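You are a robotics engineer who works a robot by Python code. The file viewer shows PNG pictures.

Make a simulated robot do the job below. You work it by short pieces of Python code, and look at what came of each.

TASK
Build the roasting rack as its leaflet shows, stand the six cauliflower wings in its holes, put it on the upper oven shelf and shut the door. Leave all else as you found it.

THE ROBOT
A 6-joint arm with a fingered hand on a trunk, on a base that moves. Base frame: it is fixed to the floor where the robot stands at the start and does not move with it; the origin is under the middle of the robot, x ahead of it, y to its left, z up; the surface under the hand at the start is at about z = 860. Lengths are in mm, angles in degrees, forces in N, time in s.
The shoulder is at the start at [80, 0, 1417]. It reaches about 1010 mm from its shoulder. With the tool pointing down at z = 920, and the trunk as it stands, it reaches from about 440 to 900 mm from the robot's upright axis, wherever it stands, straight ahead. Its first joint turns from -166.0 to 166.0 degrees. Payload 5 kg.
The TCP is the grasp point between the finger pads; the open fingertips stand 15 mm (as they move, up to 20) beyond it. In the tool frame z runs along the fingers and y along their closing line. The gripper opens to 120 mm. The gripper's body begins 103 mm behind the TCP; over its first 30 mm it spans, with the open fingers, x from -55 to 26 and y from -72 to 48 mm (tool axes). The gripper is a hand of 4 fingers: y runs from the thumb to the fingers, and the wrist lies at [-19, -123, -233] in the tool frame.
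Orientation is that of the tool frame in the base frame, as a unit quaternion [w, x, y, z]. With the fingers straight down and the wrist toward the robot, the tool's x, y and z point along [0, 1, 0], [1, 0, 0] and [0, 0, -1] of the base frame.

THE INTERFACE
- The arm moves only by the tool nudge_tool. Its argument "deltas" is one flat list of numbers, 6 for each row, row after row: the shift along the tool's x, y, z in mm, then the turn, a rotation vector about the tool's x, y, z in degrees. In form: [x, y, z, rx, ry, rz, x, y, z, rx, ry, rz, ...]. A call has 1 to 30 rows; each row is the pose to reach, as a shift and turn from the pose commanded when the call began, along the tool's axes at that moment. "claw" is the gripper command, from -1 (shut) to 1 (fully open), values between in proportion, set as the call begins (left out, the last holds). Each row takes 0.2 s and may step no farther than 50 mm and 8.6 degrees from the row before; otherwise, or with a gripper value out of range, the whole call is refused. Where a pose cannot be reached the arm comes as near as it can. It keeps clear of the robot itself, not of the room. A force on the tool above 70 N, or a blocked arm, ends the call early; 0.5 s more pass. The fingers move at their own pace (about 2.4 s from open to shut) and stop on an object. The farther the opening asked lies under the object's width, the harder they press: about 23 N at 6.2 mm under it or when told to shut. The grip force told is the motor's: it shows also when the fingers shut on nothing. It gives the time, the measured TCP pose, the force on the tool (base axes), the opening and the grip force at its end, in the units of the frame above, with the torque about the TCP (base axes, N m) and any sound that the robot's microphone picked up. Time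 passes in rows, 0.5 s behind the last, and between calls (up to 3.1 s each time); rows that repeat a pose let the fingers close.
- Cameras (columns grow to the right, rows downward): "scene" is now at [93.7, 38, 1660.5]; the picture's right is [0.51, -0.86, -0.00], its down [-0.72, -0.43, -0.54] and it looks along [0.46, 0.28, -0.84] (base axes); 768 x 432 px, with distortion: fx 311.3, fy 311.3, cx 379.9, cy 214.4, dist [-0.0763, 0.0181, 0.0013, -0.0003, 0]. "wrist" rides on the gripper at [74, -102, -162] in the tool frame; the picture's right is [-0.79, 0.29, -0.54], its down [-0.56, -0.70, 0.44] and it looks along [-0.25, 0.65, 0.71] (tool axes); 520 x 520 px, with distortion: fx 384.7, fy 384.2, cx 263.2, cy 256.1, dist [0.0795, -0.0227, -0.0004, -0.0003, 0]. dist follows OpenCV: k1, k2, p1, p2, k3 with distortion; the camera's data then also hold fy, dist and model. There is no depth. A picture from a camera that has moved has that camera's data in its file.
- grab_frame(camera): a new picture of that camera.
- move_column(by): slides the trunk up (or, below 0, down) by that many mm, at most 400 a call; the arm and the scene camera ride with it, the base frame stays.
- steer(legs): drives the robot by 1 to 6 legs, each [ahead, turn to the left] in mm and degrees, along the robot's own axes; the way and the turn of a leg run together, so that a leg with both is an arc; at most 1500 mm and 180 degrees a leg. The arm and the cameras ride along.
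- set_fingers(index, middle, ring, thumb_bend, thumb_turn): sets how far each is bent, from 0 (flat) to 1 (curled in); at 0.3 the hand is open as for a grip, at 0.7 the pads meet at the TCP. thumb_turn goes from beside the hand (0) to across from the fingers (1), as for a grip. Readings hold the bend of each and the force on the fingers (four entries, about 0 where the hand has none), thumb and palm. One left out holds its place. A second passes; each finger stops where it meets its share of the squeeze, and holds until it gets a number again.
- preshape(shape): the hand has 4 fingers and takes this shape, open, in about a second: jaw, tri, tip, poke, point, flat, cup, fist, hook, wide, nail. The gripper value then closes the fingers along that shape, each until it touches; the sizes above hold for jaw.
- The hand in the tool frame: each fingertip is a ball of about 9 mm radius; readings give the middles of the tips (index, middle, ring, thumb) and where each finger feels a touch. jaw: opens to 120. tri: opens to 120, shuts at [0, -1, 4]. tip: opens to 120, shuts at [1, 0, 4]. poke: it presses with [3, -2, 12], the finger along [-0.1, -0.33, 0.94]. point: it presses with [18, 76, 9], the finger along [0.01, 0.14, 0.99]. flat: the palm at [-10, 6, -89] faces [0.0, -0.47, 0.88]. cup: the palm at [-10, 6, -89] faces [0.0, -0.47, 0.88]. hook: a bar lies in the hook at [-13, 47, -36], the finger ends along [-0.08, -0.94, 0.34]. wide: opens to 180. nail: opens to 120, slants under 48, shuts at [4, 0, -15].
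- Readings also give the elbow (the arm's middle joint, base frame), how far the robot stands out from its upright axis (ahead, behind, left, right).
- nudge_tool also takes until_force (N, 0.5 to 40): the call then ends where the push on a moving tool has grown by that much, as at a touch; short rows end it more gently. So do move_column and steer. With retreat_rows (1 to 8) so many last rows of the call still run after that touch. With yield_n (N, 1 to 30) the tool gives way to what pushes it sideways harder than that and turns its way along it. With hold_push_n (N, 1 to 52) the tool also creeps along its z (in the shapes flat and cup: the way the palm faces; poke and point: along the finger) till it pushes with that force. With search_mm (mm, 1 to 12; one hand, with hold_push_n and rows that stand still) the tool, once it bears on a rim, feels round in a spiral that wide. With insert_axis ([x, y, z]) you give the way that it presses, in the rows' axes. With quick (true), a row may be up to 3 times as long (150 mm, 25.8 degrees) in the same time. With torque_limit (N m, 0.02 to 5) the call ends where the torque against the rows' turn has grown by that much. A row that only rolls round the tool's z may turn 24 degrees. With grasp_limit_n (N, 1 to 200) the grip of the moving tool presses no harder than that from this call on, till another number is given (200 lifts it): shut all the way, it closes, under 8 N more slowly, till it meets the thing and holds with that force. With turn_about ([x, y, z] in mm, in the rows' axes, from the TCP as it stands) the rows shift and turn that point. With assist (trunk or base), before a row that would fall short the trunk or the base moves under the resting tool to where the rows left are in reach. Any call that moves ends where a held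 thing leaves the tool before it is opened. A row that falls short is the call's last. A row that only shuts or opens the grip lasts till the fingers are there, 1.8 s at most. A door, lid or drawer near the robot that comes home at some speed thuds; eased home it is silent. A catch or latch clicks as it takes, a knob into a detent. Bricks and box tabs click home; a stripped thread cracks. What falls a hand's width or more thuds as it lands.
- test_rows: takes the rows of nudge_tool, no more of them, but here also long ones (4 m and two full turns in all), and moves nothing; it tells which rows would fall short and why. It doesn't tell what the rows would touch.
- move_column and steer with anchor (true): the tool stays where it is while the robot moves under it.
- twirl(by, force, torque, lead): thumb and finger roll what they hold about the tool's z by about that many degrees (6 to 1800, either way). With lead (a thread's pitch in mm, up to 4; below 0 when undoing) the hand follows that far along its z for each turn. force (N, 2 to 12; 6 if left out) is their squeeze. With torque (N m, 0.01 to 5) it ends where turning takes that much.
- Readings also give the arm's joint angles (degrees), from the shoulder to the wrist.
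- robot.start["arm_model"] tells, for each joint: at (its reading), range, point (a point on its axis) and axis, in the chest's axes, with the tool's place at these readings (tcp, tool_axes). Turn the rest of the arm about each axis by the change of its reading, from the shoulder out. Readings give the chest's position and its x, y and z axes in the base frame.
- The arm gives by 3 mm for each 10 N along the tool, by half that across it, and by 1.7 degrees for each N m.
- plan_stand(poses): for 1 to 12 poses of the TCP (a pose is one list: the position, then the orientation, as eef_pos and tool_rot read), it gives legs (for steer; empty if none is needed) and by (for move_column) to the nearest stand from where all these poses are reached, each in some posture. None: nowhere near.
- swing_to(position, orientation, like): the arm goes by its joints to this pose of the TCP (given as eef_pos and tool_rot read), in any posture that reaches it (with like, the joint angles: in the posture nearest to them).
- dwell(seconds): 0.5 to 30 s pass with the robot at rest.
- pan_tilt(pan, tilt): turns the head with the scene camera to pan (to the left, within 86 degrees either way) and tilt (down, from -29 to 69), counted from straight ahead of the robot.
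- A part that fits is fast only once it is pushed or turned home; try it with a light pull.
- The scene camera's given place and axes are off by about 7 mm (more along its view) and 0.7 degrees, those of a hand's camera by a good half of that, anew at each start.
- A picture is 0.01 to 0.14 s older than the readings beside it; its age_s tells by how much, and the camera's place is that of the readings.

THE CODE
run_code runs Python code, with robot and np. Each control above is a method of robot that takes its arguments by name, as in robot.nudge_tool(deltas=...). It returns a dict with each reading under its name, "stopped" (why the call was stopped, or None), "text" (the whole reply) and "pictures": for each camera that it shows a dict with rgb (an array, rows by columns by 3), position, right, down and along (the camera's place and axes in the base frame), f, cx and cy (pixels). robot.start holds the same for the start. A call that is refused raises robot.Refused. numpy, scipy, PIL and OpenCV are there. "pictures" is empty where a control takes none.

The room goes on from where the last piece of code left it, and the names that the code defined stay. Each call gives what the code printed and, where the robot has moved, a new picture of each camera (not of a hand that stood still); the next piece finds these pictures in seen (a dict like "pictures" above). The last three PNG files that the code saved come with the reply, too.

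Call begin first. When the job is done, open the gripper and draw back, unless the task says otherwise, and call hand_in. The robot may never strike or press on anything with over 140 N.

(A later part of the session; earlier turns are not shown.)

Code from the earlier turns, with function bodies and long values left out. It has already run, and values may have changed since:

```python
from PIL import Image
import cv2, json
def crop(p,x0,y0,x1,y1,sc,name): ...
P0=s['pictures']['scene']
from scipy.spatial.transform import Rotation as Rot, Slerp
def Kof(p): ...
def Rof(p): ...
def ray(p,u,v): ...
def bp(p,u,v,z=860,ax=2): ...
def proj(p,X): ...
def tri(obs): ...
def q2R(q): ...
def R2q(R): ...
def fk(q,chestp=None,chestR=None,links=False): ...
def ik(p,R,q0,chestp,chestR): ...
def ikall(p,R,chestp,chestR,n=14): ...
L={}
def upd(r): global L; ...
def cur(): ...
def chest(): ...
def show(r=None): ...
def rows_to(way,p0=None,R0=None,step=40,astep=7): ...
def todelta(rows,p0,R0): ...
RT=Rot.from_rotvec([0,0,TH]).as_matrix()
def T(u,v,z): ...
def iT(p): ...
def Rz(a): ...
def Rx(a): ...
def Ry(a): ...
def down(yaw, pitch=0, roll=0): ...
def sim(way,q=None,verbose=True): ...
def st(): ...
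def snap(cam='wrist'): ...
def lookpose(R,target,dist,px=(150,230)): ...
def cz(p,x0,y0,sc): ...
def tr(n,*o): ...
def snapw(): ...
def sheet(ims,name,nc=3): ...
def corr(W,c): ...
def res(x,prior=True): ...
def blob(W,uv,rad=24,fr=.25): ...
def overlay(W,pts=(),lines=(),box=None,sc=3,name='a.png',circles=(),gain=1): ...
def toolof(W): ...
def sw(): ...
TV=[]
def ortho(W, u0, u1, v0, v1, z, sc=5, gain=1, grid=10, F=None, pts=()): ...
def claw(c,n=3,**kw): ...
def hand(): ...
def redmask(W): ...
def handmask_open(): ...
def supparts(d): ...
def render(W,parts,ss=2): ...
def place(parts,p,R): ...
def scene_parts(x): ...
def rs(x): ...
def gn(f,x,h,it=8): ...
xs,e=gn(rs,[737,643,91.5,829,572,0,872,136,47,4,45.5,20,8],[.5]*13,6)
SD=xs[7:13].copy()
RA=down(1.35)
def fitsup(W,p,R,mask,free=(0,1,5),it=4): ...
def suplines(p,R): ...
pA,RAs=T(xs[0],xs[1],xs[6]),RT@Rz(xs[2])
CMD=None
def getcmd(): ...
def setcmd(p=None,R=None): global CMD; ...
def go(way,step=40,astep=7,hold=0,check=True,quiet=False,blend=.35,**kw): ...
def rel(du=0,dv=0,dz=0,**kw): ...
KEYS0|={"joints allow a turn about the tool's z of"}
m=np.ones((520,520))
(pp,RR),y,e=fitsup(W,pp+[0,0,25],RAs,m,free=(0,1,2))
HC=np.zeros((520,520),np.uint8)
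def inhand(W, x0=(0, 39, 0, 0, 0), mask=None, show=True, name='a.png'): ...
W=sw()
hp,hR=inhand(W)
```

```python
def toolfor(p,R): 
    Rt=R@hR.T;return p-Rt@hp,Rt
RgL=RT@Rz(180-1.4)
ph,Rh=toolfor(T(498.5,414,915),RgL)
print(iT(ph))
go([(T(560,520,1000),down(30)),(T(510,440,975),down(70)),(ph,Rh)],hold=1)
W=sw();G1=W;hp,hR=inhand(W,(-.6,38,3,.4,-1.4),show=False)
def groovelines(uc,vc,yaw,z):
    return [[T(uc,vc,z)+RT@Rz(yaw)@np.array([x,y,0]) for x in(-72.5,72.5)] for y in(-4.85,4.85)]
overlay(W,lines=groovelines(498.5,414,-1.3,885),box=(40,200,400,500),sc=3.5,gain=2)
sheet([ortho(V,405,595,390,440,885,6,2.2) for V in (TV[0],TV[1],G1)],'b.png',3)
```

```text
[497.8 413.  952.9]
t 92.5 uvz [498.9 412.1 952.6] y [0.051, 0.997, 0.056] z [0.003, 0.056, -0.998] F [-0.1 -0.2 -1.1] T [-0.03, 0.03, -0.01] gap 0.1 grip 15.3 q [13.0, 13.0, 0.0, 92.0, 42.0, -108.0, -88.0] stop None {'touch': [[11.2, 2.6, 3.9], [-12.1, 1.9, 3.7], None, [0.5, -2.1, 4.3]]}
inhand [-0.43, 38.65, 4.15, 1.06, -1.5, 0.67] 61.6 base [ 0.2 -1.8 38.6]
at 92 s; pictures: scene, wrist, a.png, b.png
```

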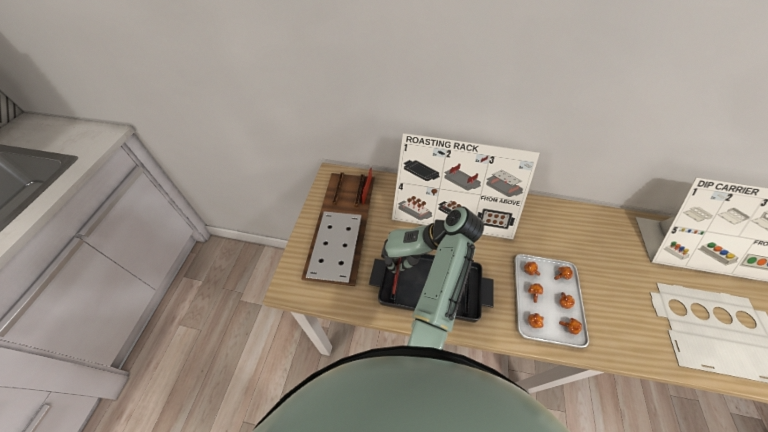

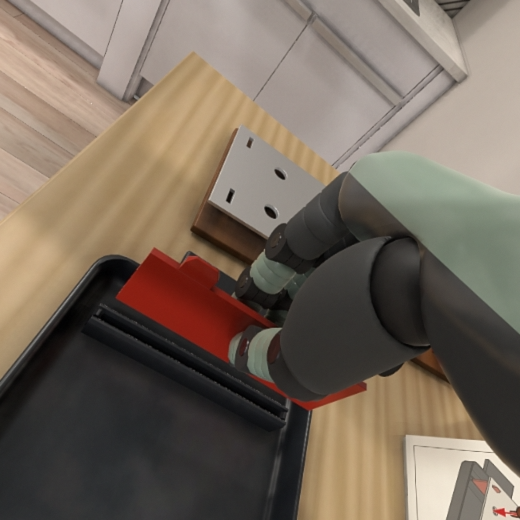

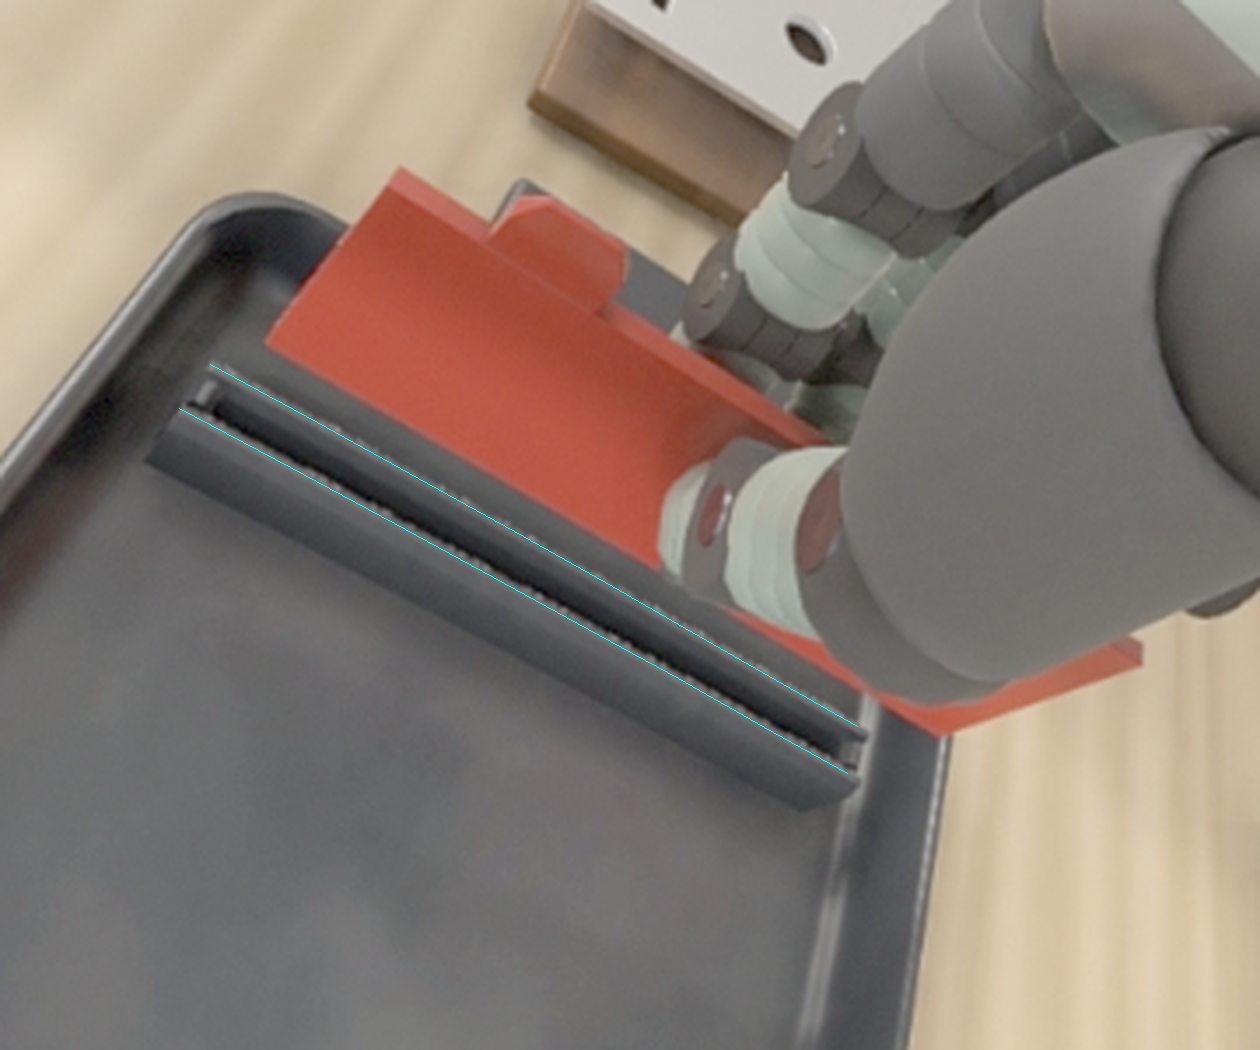

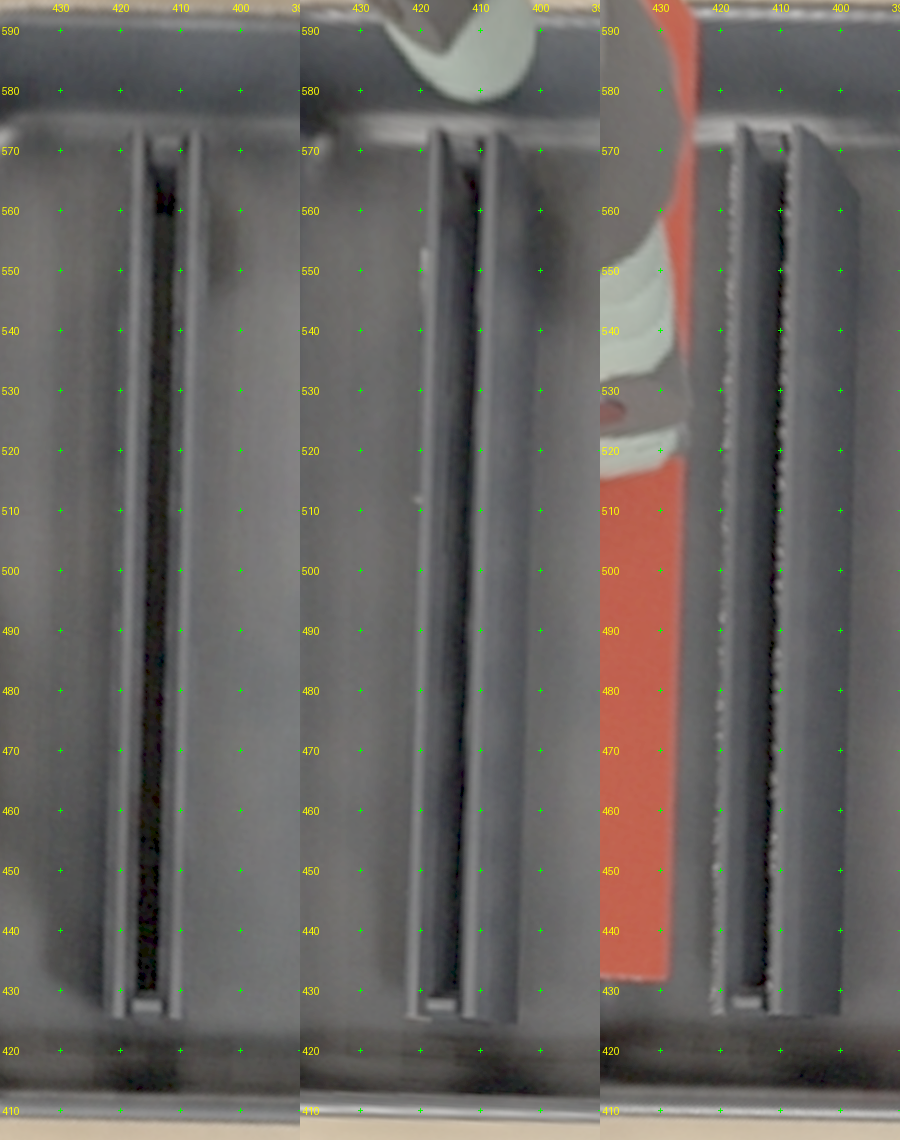

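```python
RgL=RT@Rz(180-1.35)
ph,Rh=toolfor(T(499.8,413.9,888),RgL)
go([(ph,Rh)],step=10,hold=1)
W=sw();hp,hR=inhand(W,(-.4,38.6,4,1,-1.4),show=False)
def supworld(W): return W['tp']+W['tR']@hp,W['tR']@hR
p,R=supworld(W);print(iT(p),Rot.from_matrix(RgL.T@R).as_rotvec(degrees=True))
def groovelines(uc,vc,yaw,z):
    return [[T(uc,vc,z)+RT@Rz(yaw)@np.array([x,y,0]) for x in(-74,74)] for y in(-4.85,4.85)]
overlay(W,lines=groovelines(499.8,413.9,-1.35,885),box=(70,220,390,470),sc=4,gain=2);
```

```text
t 93.7 uvz [498.9 412.5 927.4] y [0.048, 0.996, 0.071] z [0.026, 0.07, -0.997] F [-0.3 -0.2 -0.8] T [-0.0, -0.02, 0.0] gap 0.0 grip 15.0 q [14.0, 12.0, 0.0, 89.0, 42.0, -104.0, -92.0] stop None {'touch': [[11.2, 2.3, 4.0], [-12.1, 2.1, 4.0], None, [0.8, -2.1, 4.2]]}
inhand [-0.22, 37.65, 4.39, 0.73, -1.37, 0.33] 39.5 base [ 0.2 -2.2 37.5]
[500.7 413.6 889.6] [0.1 0.7 0. ]
at 94 s; pictures: scene, wrist, a.png
```

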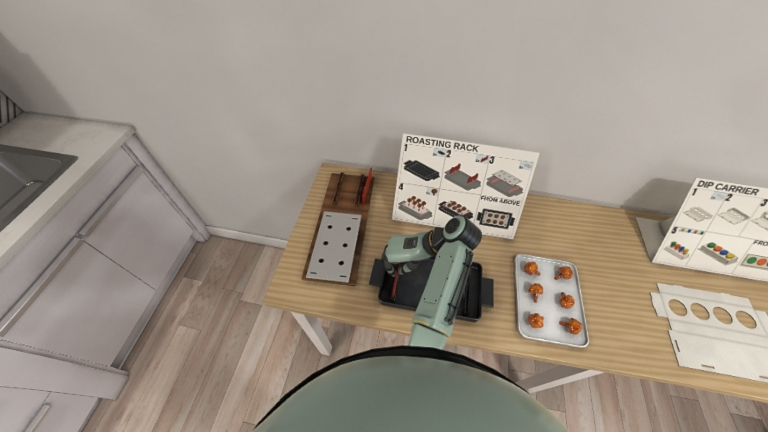

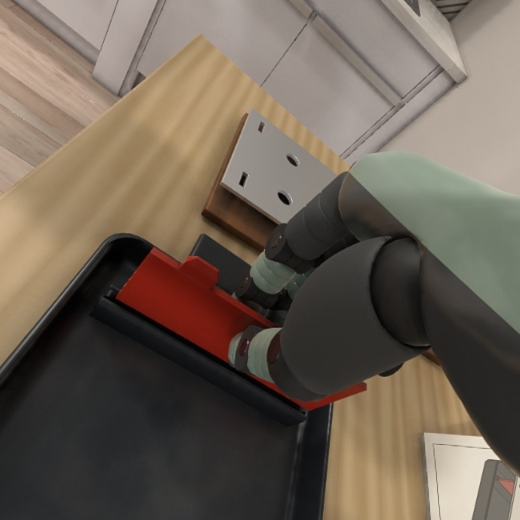

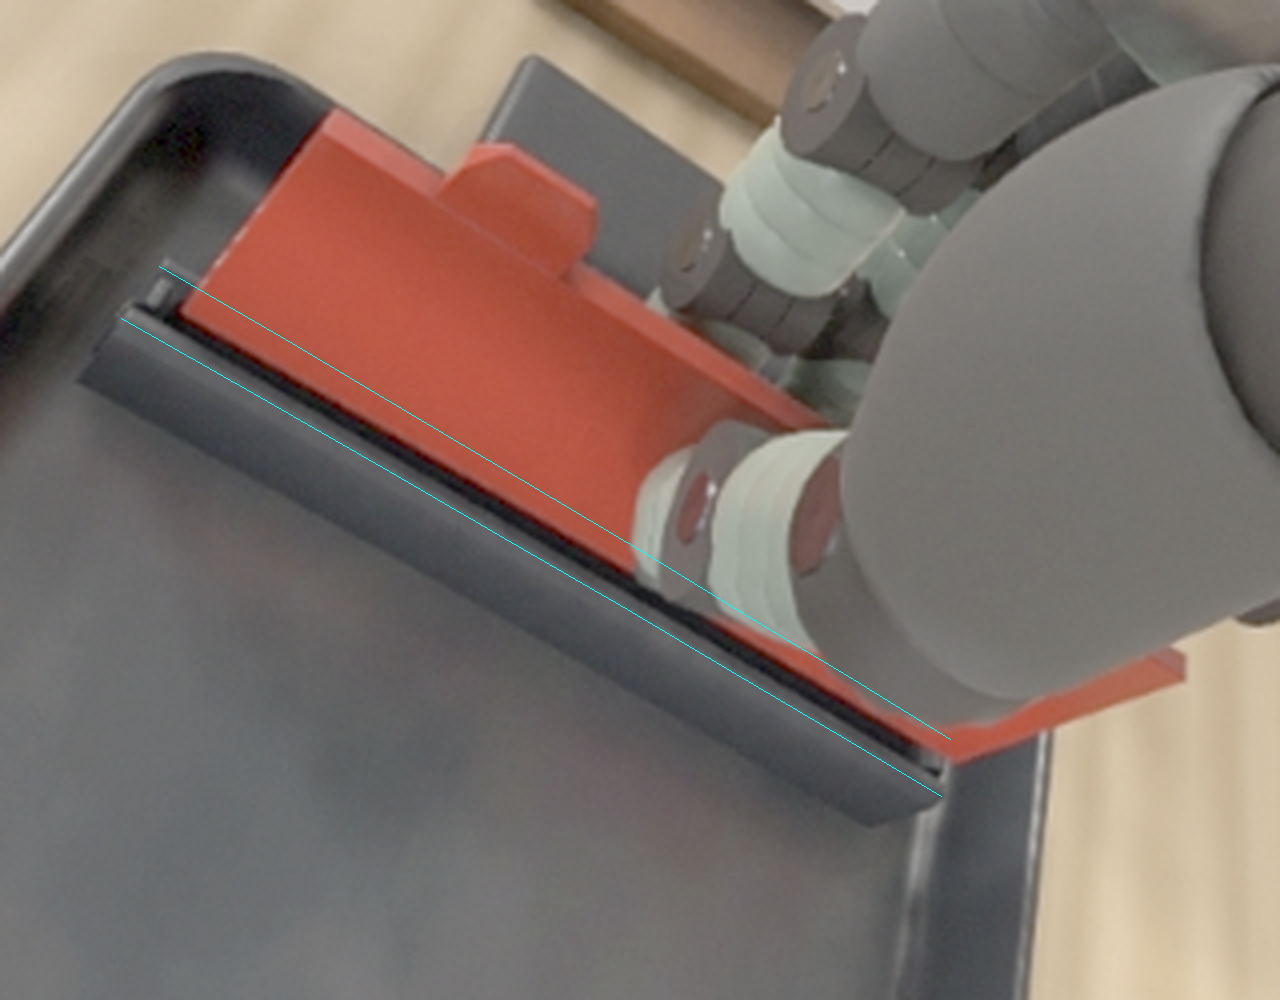

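```python
p,R=getcmd()
go([(p+T(-1.2,0,-2),R),(p+T(-1.2,0,-28),R)],step=2,until_force=4)
W=sw();hand();overlay(W,box=(70,220,390,470),sc=4,gain=2);print(iT(supworld(W)[0]))
```

```text
t 97.2 uvz [498.4 413.  902.7] y [0.048, 0.996, 0.071] z [0.026, 0.07, -0.997] F [0.4 0.3 1.4] T [0.03, 0.05, -0.01] gap 0.0 grip 14.5 q [14.0, 12.0, 0.0, 85.0, 41.0, -101.0, -94.0] stop stopped in row 15: the force on the tool changed by as much as was asked; the commanded pose now lies on the row's line, as far along as the tool got {'touch': [[9.9, 0.5, 5.0], [-11.4, 1.7, 5.1], None, [0.3, -1.6, 3.8]], 'stopped in row 15': "the force on the tool changed by as much as was asked; the commanded pose now lies on the row's line, as far along as the tool got"}
gap 0.0 grip 14.5 bend [0.7, 0.7, 1.0, 0.7, 1.0] ff [8.1, 6.7, 0.1, 0.0, 14.3, 0.0] tips [[11.3, 7.8, 4.9], [-11.2, 7.9, 5.2], [-32.9, -5.0, -77.3], [-0.5, -9.6, 2.6]] {'touch': [[9.9, 0.5, 5.0], [-11.4, 1.7, 5.1], None, [0.3, -1.6, 3.8]]}
[499.5 414.2 865.5]
at 97 s; pictures: scene, wrist, a.png
```

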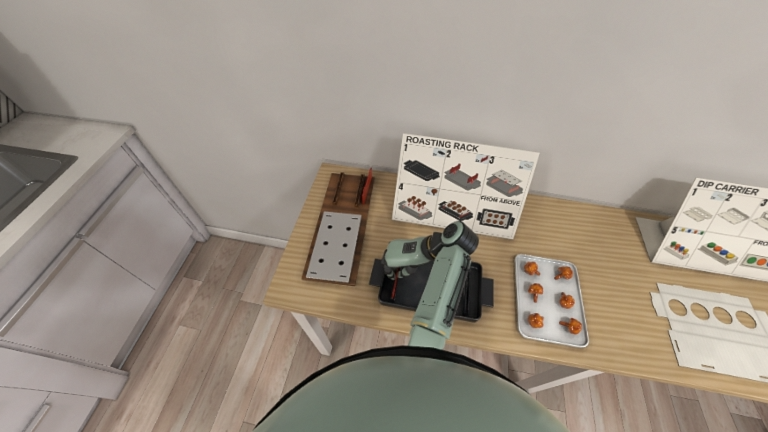

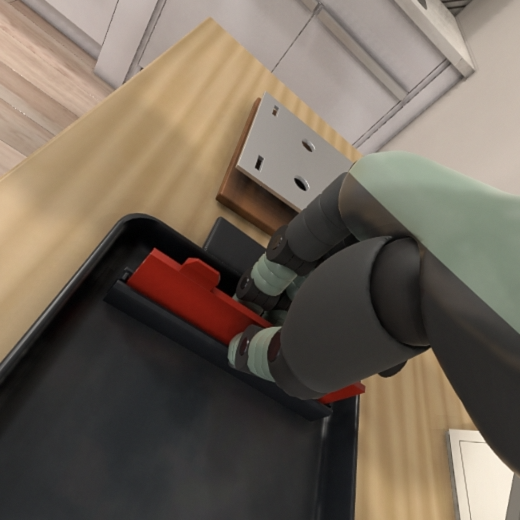

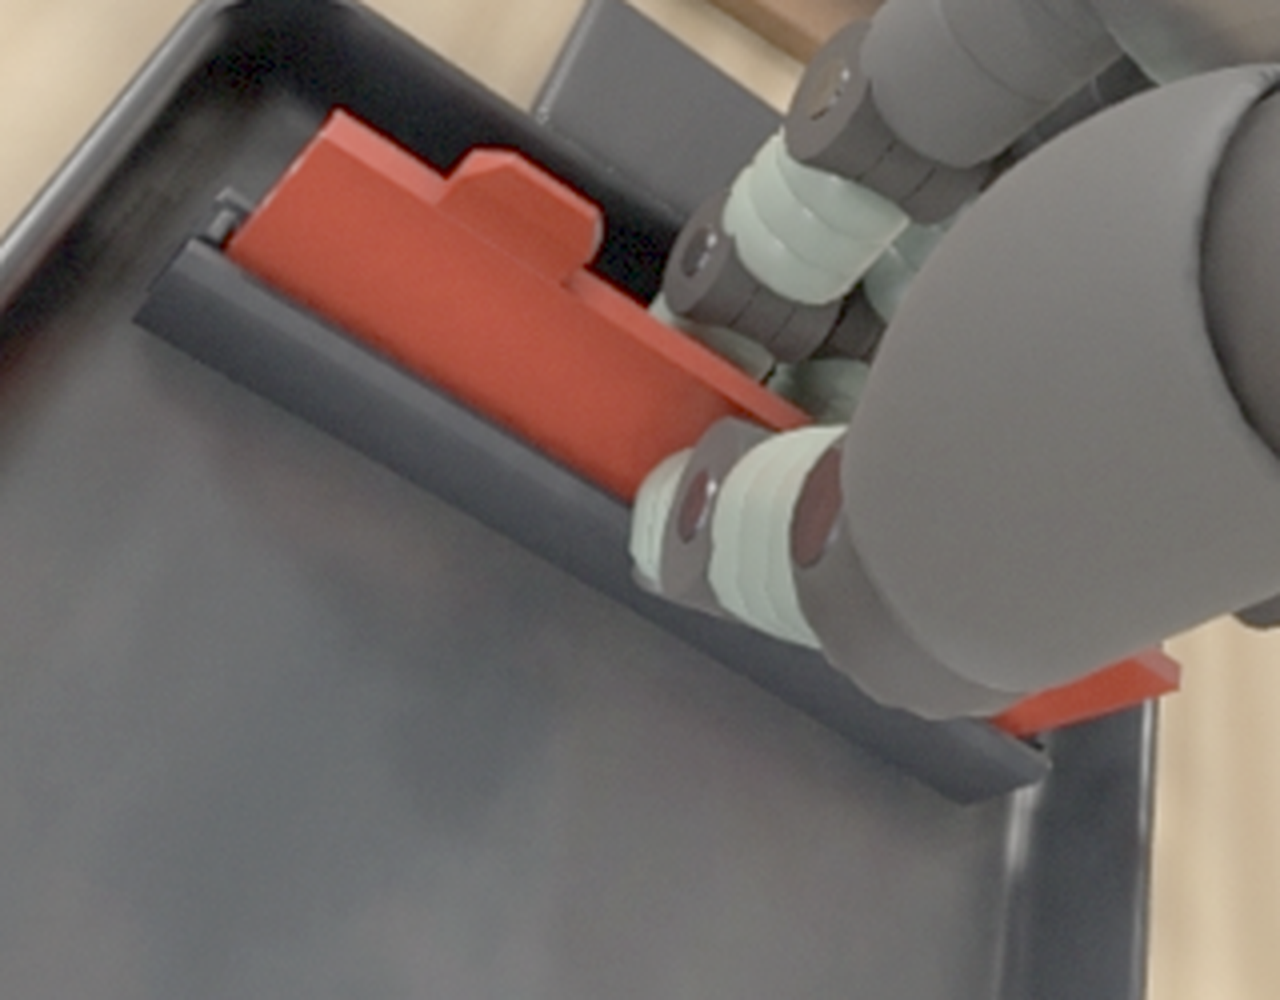

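```python
rel(0,0,-5,step=1,until_force=7)
rel(0,0,0,hold=3,claw=-.5)
rel(0,0,60,step=20)
W=sw();SA1=W
(pp,RR),y,e=fitsup(W,T(499.6,413.9,865),RgL,(1-HC)*1.,free=(0,1,2));print(y,e)
overlay(W,lines=suplines(T(499.6,413.9,865),RgL),box=(40,220,390,500),sc=3.5,gain=2);
```

```text
t 98.7 uvz [498.9 413.1 902.7] y [0.048, 0.996, 0.071] z [0.026, 0.07, -0.997] F [0.6 0.5 2.3] T [0.03, 0.02, -0.04] gap 0.0 grip 14.9 q [14.0, 12.0, 0.0, 85.0, 41.0, -101.0, -94.0] stop stopped in row 5: the force on the tool changed by as much as was asked; the commanded pose now lies on the row's line, as far along as the tool got {'touch': [[12.2, 1.2, 4.7], [-10.1, 1.9, 4.4], None, [0.6, -2.1, 3.7]], 'stopped in row 5': "the force on the tool changed by as much as was asked; the commanded pose now lies on the row's line, as far along as the tool got"}
t 100.8 uvz [498.7 413.1 902.2] y [0.048, 0.996, 0.071] z [0.026, 0.07, -0.997] F [0.2 0.2 0.8] T [0.02, -0.03, 0.01] gap 30.3 grip 0.1 q [14.0, 12.0, 0.0, 85.0, 41.0, -101.0, -94.0] stop None 
t 101.9 uvz [498.8 413.4 961.1] y [0.048, 0.996, 0.069] z [0.026, 0.068, -0.997] F [0.4 0.3 0.4] T [0.01, -0.02, -0.02] gap 30.3 grip 0.1 q [14.0, 12.0, 0.0, 94.0, 43.0, -108.0, -88.0] stop None 
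[ -1.7 -43.5 -79.2] 1118.8921109764915
at 102 s; pictures: scene, wrist, a.png
```

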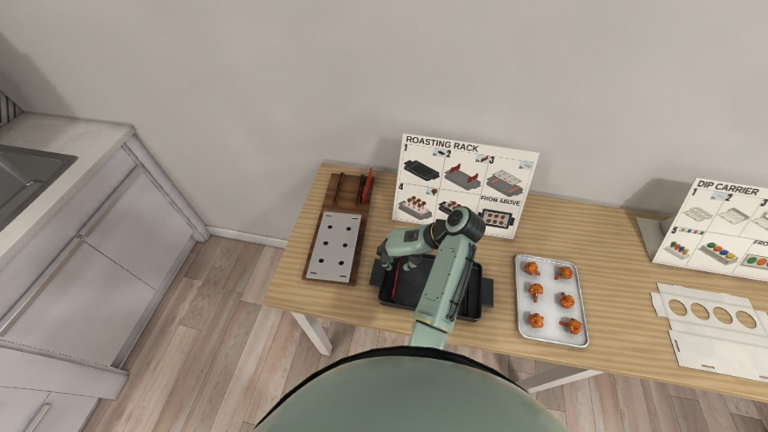

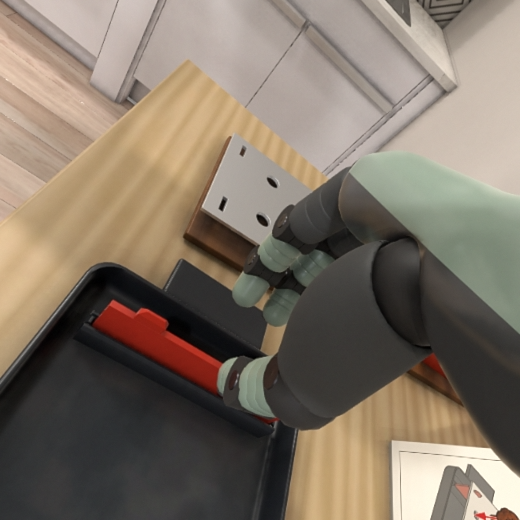

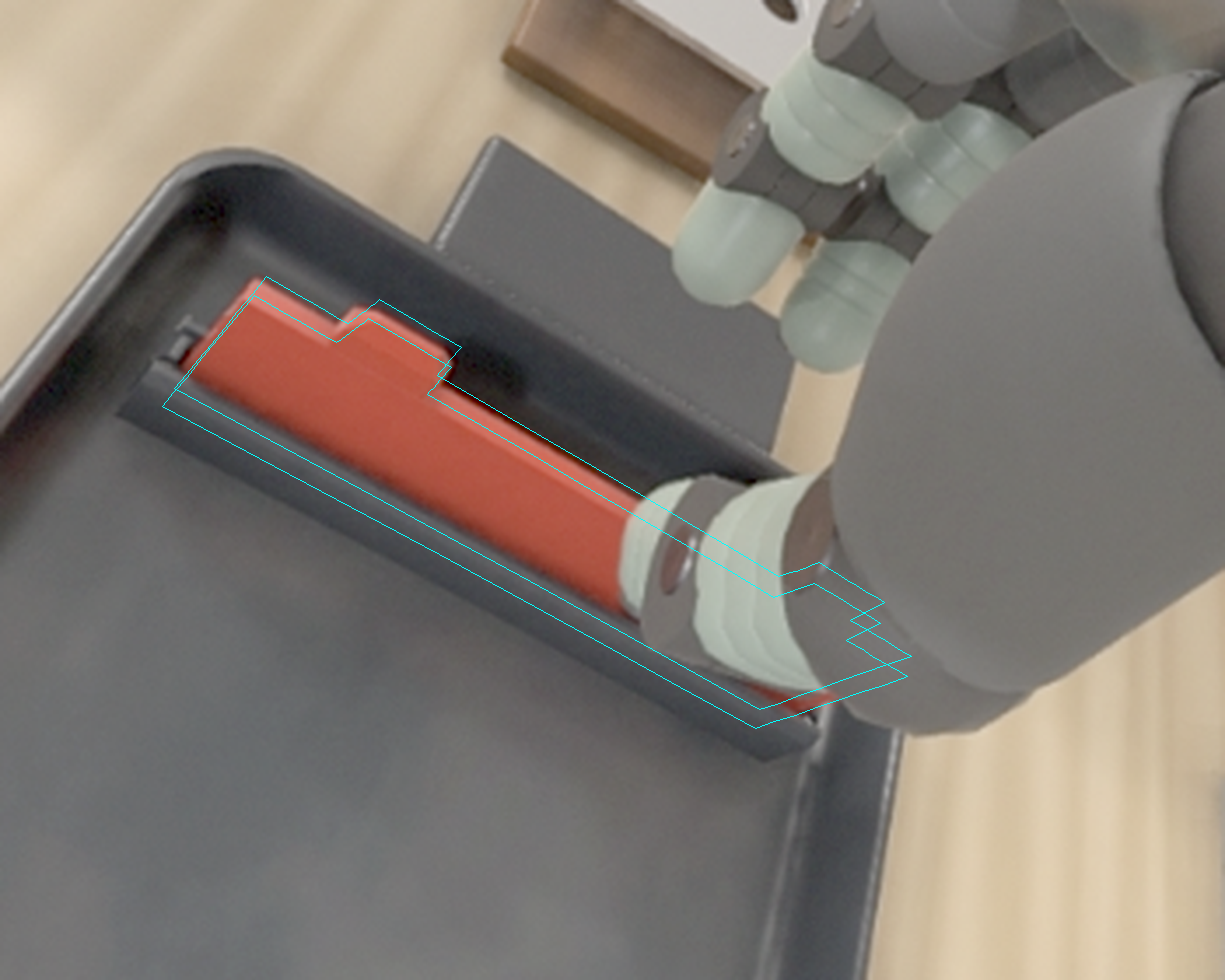

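```python
S=seen['scene']
print(iT(bp(S,328,354,0)),iT(bp(S,292,313,830)),iT(bp(S,523,391,0)),iT(bp(S,600,374,820)),iT(bp(P0,283,301,0)))
print(iT(bp(TV[0],120,497,250)),iT(bp(TV[3],17,453,250)))
print(robot.plan_stand(poses=[list(T(829,569,908))+R2q(down(-91.6,0,20))]))
cp,cR=chest()
for du,dz in [(100,0),(100,-80),(130,-80)]:
  for nm,p,R in [('B20',T(829,569,908),down(-91.6,0,20)),('B20h',T(829,569,990),down(-91.6,0,20)),('B30',T(829,569,908),down(-91.6,0,30)),('gR20',T(493,199,905),down(-91.5,0,20)),('gR20h',T(493,199,965),down(-91.5,0,20))]:
    print(du,dz,nm,[(q.round().tolist(),iT(fk(q,cp+T(du,0,dz),cR,True)[2][3]).round().tolist()) for q in ikall(p,R,cp+T(du,0,dz),cR) if q[5]<0])
```

```text
[355.5 723.    0. ] [320.6 706.3 830. ] [ 347.2 -298.6    0. ] [ 300.4 -200.6  820. ] [353.4 712.2   0. ]
[193.1 179.6 250. ] [183.8 164.6 250. ]
{'stopped': None, 'text': 'legs: [[0.0, 18.4], [237.2, 0.0], [0.0, -18.4]]\nby: -100.0', 'legs': [[0.0, 18.4], [237.2, 0.0], [0.0, -18.4]], 'by': -100.0, 'pictures': {}}
100 0 B20 []
100 0 B20h [([-29.0, 46.0, 0.0, 40.0, -41.0, -91.0, 128.0], [439.0, 533.0, 1263.0])]
100 0 B30 []
100 0 gR20 [([13.0, -19.0, 0.0, 115.0, -34.0, -72.0, 89.0], [65.0, 401.0, 1119.0])]
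100 0 gR20h [([13.0, -18.0, 0.0, 125.0, -33.0, -81.0, 83.0], [70.0, 399.0, 1118.0])]
100 -80 B20 [([-29.0, 46.0, 0.0, 39.0, -41.0, -91.0, 128.0], [440.0, 534.0, 1184.0])]
100 -80 B20h [([-29.0, 45.0, 0.0, 55.0, -42.0, -102.0, 118.0], [435.0, 531.0, 1178.0])]
100 -80 B30 [([-30.0, 39.0, 0.0, 49.0, -46.0, -88.0, 134.0], [406.0, 525.0, 1147.0])]
100 -80 gR20 [([13.0, -17.0, 0.0, 128.0, -33.0, -84.0, 81.0], [74.0, 398.0, 1037.0])]
100 -80 gR20h [([13.0, -14.0, 0.0, 136.0, -33.0, -94.0, 75.0], [96.0, 393.0, 1033.0])]
130 -80 B20 [([-30.0, 40.0, 0.0, 52.0, -41.0, -96.0, 125.0], [439.0, 524.0, 1149.0])]
130 -80 B20h [([-30.0, 40.0, 0.0, 65.0, -43.0, -106.0, 116.0], [441.0, 526.0, 1152.0])]
130 -80 B30 [([-32.0, 34.0, 0.0, 59.0, -46.0, -92.0, 131.0], [409.0, 516.0, 1121.0])]
130 -80 gR20 [([15.0, -22.0, 0.0, 131.0, -32.0, -82.0, 81.0], [75.0, 409.0, 1045.0])]
130 -80 gR20h [([15.0, -19.0, 0.0, 139.0, -32.0, -92.0, 74.0], [96.0, 403.0, 1039.0])]
at 102 s; pictures: scene, wrist
```

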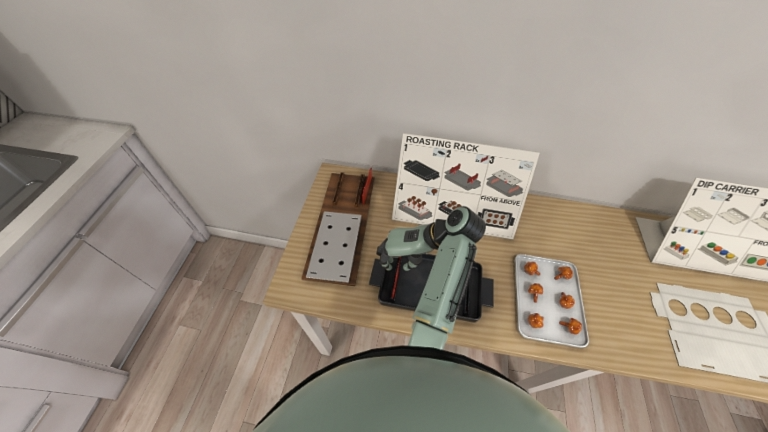

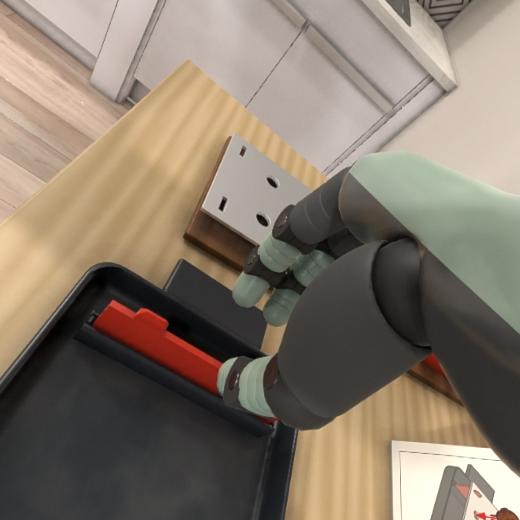

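```python
go([(T(520,450,1000),down(60)),(T(450,600,1000),down(0,-10))],quiet=True)
cp,cR=chest()
for nm,p,R in [('a',T(380,620,980),down(0,-25)),('b',T(380,620,960),down(0,-30)),('c',T(400,620,980),down(90,-5)),('d',T(400,620,980),down(110,0))]:
    print(nm,[q.round().tolist() for q in ikall(p,R,cp,cR) if q[5]<0])
go([(T(400,620,980),down(70,-5))],quiet=True);W=sw()
upd(robot.pan_tilt(pan=80,tilt=69))
```

```text
a [[-35.0, 4.0, 0.0, 115.0, -7.0, -109.0, 33.0]]
b [[-33.0, 5.0, 0.0, 110.0, -4.0, -109.0, 32.0]]
c [[-21.0, 4.0, 0.0, 112.0, 30.0, -101.0, -59.0]]
d [[-18.0, 8.0, 0.0, 104.0, 40.0, -109.0, -77.0]]
at 109 s; pictures: scene, wrist
```

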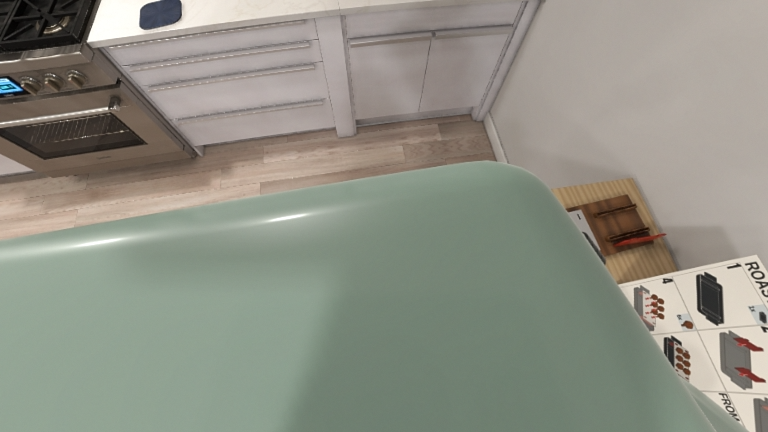

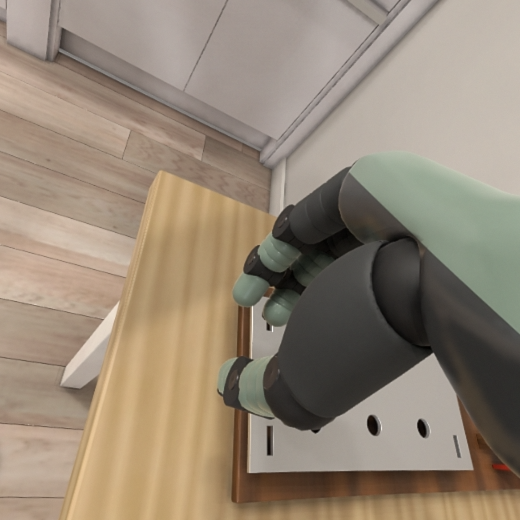

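```python
print(iT(bp(W,61,385,0)),iT(bp(W,80,388,0)),iT(bp(W,161,170,860)))
upd(robot.pan_tilt(pan=5,tilt=55))
go([(T(340,640,960),down(0,-27))]);W=sw();B1=W
Image.fromarray(ortho(W,0,500,350,850,100,1.6,1.3,50)).save('a.png')
```

```text
[387.  714.8   0. ] [432.  712.4   0. ] [356.2 796.9 860. ]
t 113.8 uvz [340.  639.4 960.6] y [0.89, -0.004, -0.456] z [-0.456, 0.001, -0.89] F [-0.4  0.2  0.2] T [0.02, 0.03, 0.02] gap 30.3 grip 0.1 q [-41.0, 1.0, 0.0, 115.0, -7.0, -108.0, 38.0] stop None
at 114 s; pictures: scene, wrist, a.png
```

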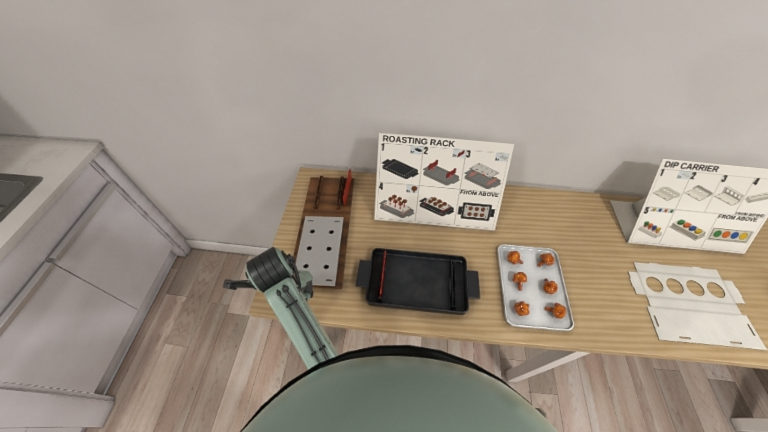

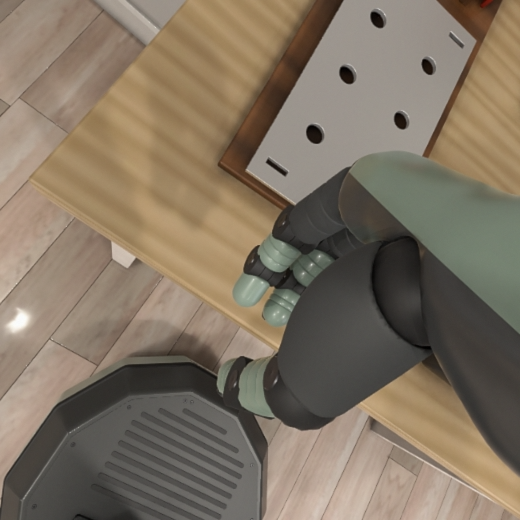

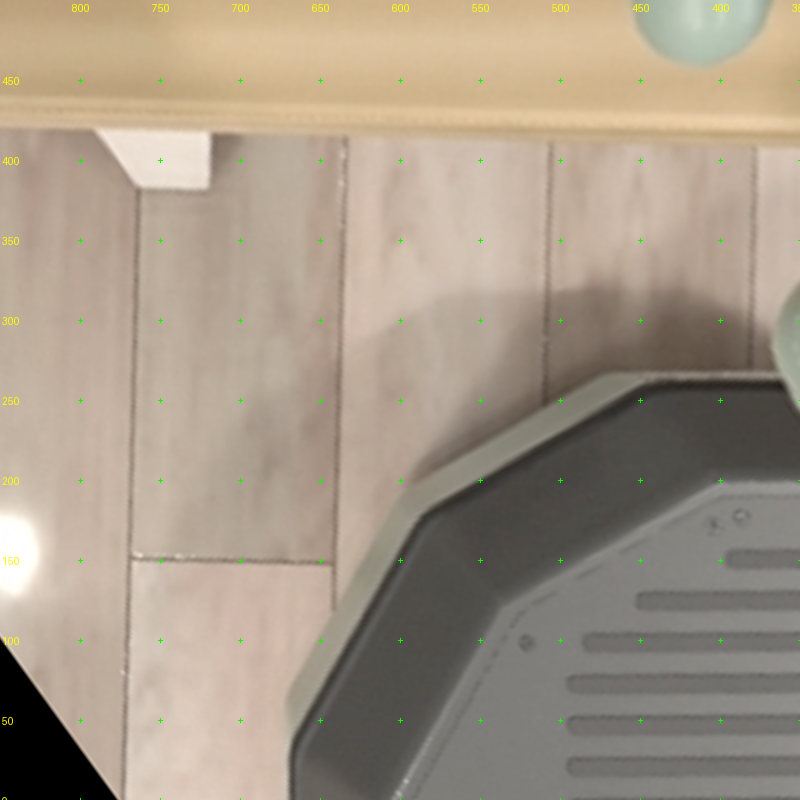

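```python
go([(T(520,620,1040),down(0,0))],quiet=True)
def drive(legs,**kw):
    r=upd(robot.steer(legs=legs,**kw));setcmd();x,y,h=L['robot x, y, heading'];print('base uv',iT([x,y,0])[:2],'head',round(h-7.4,1),r['stopped'])
def column(by,**kw):
    r=upd(robot.move_column(by=by,**kw));setcmd();print('chest z',L['chest position'][2],r['stopped'])
drive([[130,0]]);column(-50)
RB=down(-91.6,0,20)
pB,RBs=T(xs[3],xs[4],869.5),RT@Rz(xs[5])
# pinch point (tool z=4.4) 35 mm above the foot
def tcp_for_pinch(P,R): return P-R@np.array([0,-.5,4.4])
pg=tcp_for_pinch(pB+[0,0,35],RB);print(iT(pg))
go([(T(720,590,1010),down(-50,0,10)),(pg+[0,0,65],RB)],claw=-.45,hold=2)
W=sw();overlay(W,lines=suplines(pB,RBs),box=(40,180,400,520),circles=[(W['tp']+W['tR']@np.array(t),9,(255,255,0)) for t in L['fingertips']]);print(iT(W['tp']))
```

```text
base uv [104.5 381.6] head 0.1 None
chest z 1468.1 None
[827.7 568.7 908.6]
t 121.6 uvz [826.  570.2 973.1] y [-0.03, -1.0, 0.003] z [0.343, -0.013, -0.939] F [-0.1 -0.2 -0.1] T [0.01, 0.02, -0.02] gap 31.7 grip 0.0 q [-30.0, 39.0, 0.0, 58.0, -42.0, -101.0, 122.0] stop None 
[825.8 570.2 973.6]
at 122 s; pictures: scene, wrist, a.png
```

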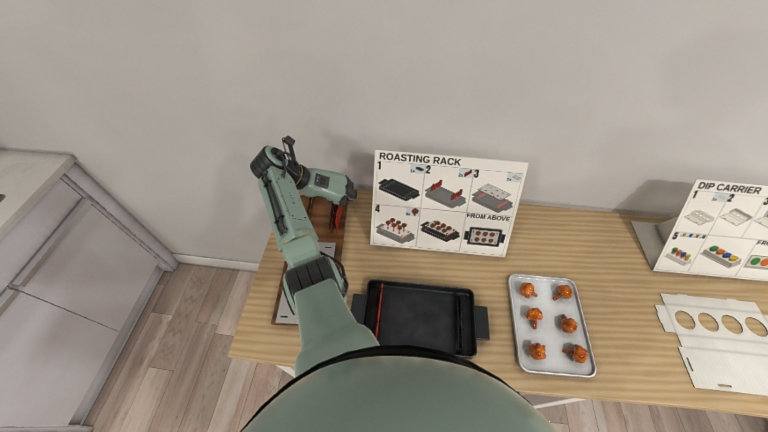

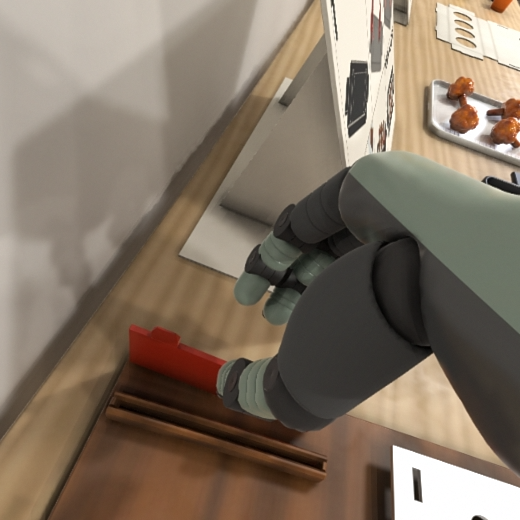

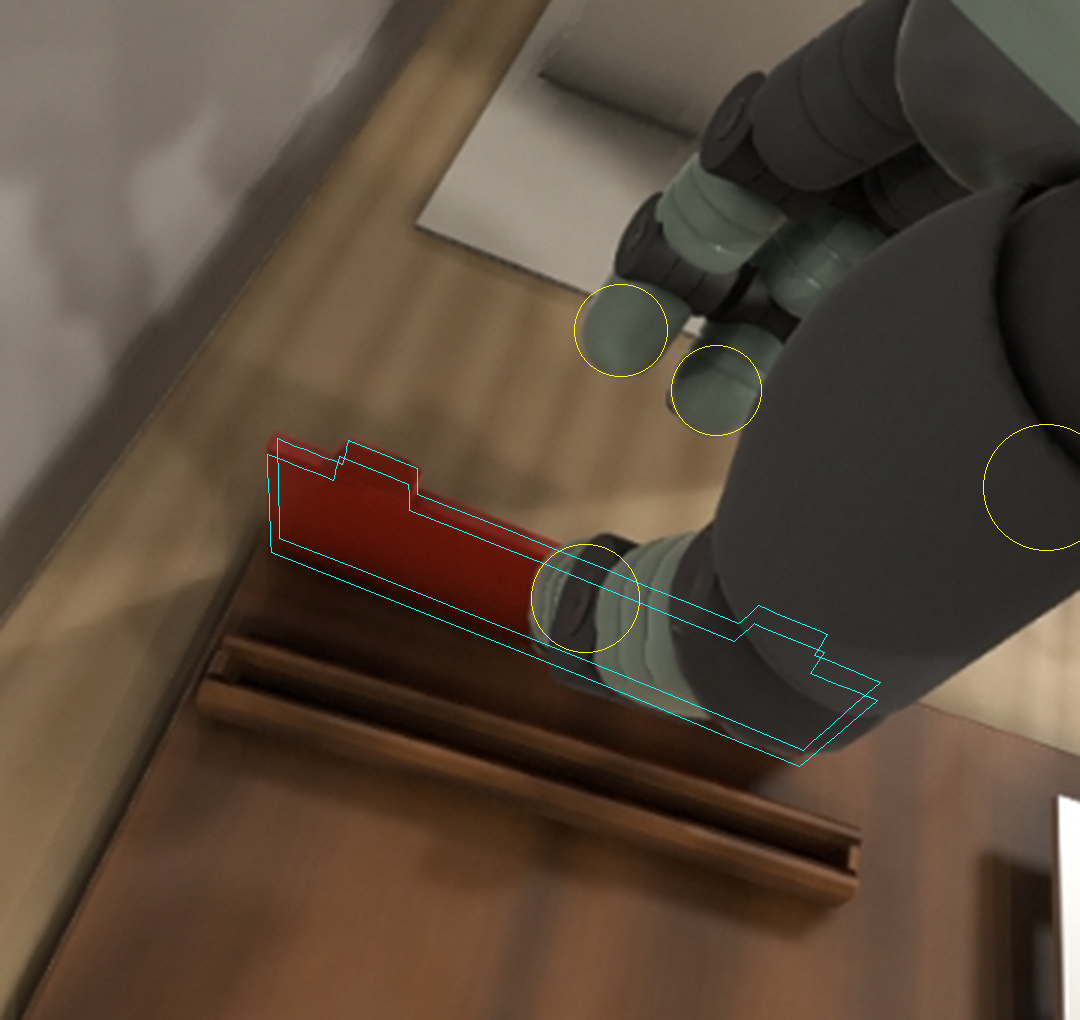

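```python
go([(pg+T(0,-.5,30),RB),(pg+T(0,-.5,0),RB)],step=10,hold=1)
W=sw();overlay(W,lines=suplines(pB,RBs),box=(40,180,400,520),circles=[(W['tp']+W['tR']@np.array(t),9,(255,255,0)) for t in L['fingertips']]);print(iT(W['tp']))
m=np.ones((520,520));m[:,205:]=0
(pp,RR),y,e=fitsup(W,pB,RBs,m,free=(0,1,2));print(y,e,W['tR'].T@(pp+[0,0,35]-W['tp']))
(pp,RR),y,e=fitsup(W,pB,RBs,m,free=(0,1));print(y,e,W['tR'].T@(pp+[0,0,35]-W['tp']));hand()
```

```text
t 123.6 uvz [828.  568.3 912. ] y [-0.03, -1.0, 0.003] z [0.337, -0.013, -0.941] F [0.2 0.4 6.6] T [0.05, 0.35, -0.05] gap 32.0 grip 0.1 q [-30.0, 40.0, 0.0, 46.0, -41.0, -92.0, 129.0] stop None {'touch': [None, None, [-36.8, -2.4, -37.9], None]}
[828.4 568.9 911.4]
[  8.  -10.4 -19.6] 42.546869216507 [-0.7 10.1 28. ]
[1.9 0.3] 272.1289910162873 [ 0.2 -0.6  7.5]
gap 32.0 grip 0.1 bend [0.59, 0.59, 0.96, 0.59, 1.0] ff [0.0, 0.0, 6.5, 0.0, 0.0, 0.1] tips [[11.9, 25.0, 4.7], [-11.8, 26.0, 4.8], [-32.9, -8.4, -66.3], [0.0, -26.0, 2.8]] {'touch': [None, None, [-36.8, -2.4, -37.9], None]}
at 124 s; pictures: scene, wrist, a.png
```

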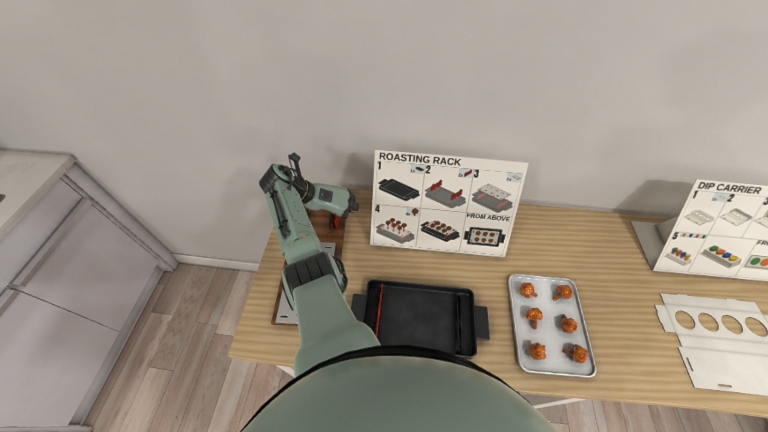

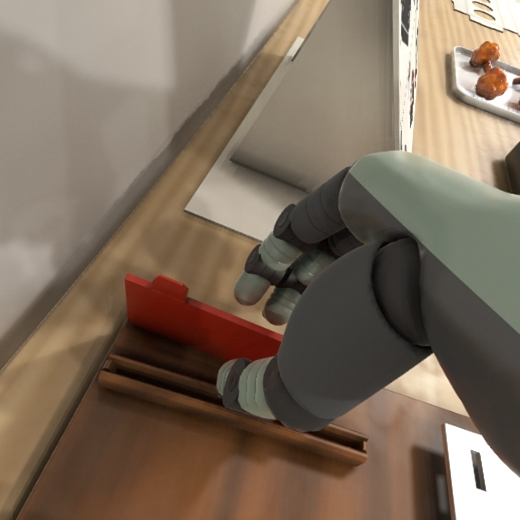

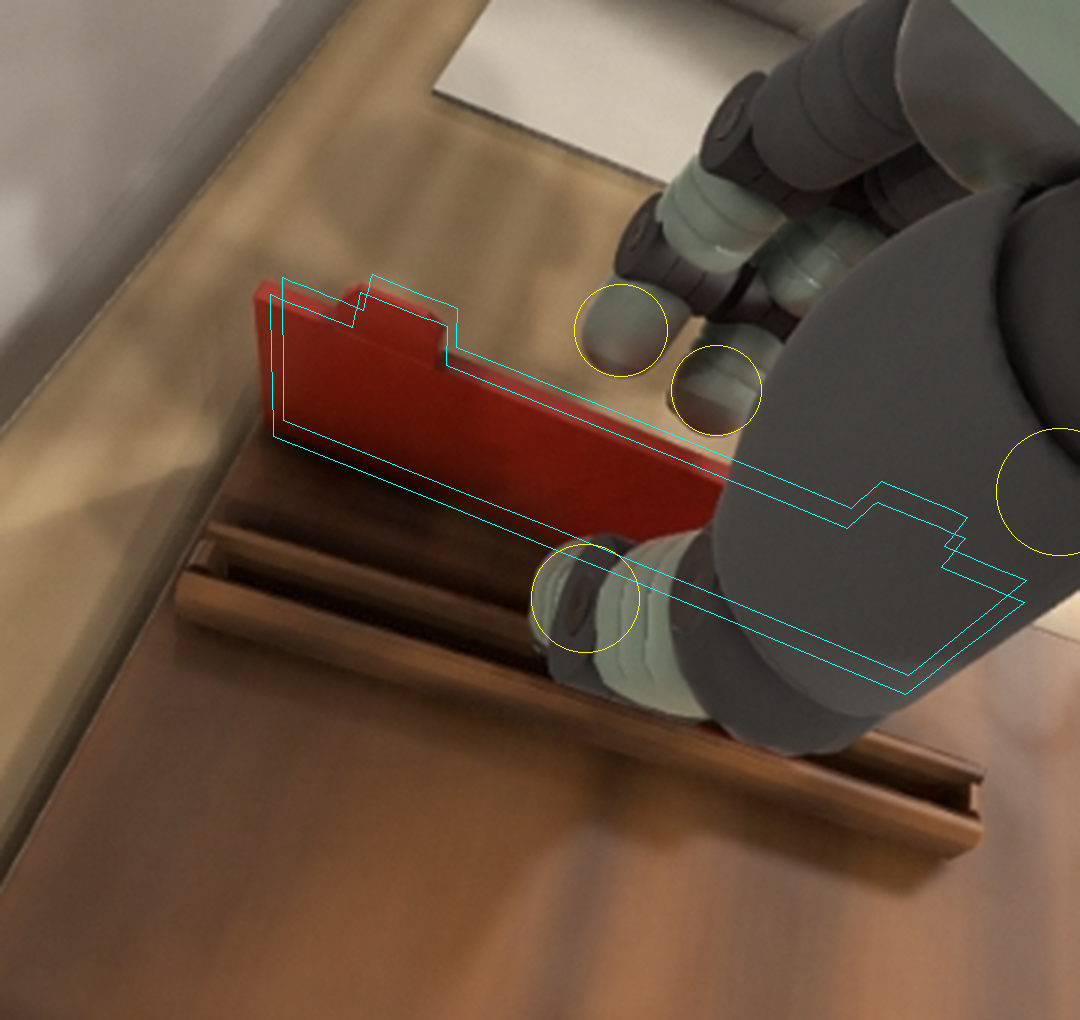

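```python
rel(0,0,0,claw=-.82,hold=2);hand()
RB2=down(-91.6,0,14);p,R=getcmd()
go([(p+[0,0,2.5],RB2)],astep=2,hold=1);hand()
W=sw();overlay(W,lines=suplines(pB,RBs),box=(40,180,400,520),circles=[(W['tp']+W['tR']@np.array(t),9,(255,255,0)) for t in L['fingertips']]);print(iT(W['tp']))
(pp,RR),y,e=fitsup(W,pB,RBs,m,free=(0,1));print(y,e,W['tR'].T@(pp+[0,0,35]-W['tp']))
```

```text
t 125.3 uvz [828.1 569.  906.8] y [-0.03, -1.0, 0.003] z [0.341, -0.013, -0.94] F [0.1 0.2 4.5] T [-0.03, -0.01, 0.0] gap 9.0 grip 0.0 q [-30.0, 40.0, 0.0, 46.0, -41.0, -92.0, 129.0] stop None 
gap 9.0 grip 0.0 bend [0.66, 0.65, 0.95, 0.68, 1.0] ff [0.0, 0.0, 0.0, 0.1, 0.2, 0.0] tips [[10.9, 14.8, 4.9], [-12.0, 16.1, 5.9], [-32.7, -8.0, -66.3], [0.2, -17.9, 3.9]] {}
t 126.4 uvz [826.7 567.8 911.3] y [-0.032, -0.999, -0.002] z [0.245, -0.006, -0.97] F [0.4 0.  0.4] T [0.04, 0.01, 0.0] gap 12.4 grip 0.1 q [-29.0, 45.0, 0.0, 39.0, -38.0, -93.0, 126.0] stop None 
gap 12.4 grip 0.1 bend [0.66, 0.66, 0.95, 0.66, 1.0] ff [0.0, 0.0, 0.0, 0.0, 0.2, 0.1] tips [[10.9, 14.8, 4.9], [-11.1, 15.0, 4.3], [-33.8, -7.8, -64.4], [0.3, -16.3, 2.9]] {}
[828.6 568.  911.7]
[-1.7 -3.9] 1519.4909345479257 [-2.9  2.7  6.6]
at 126 s; pictures: scene, wrist, a.png
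```

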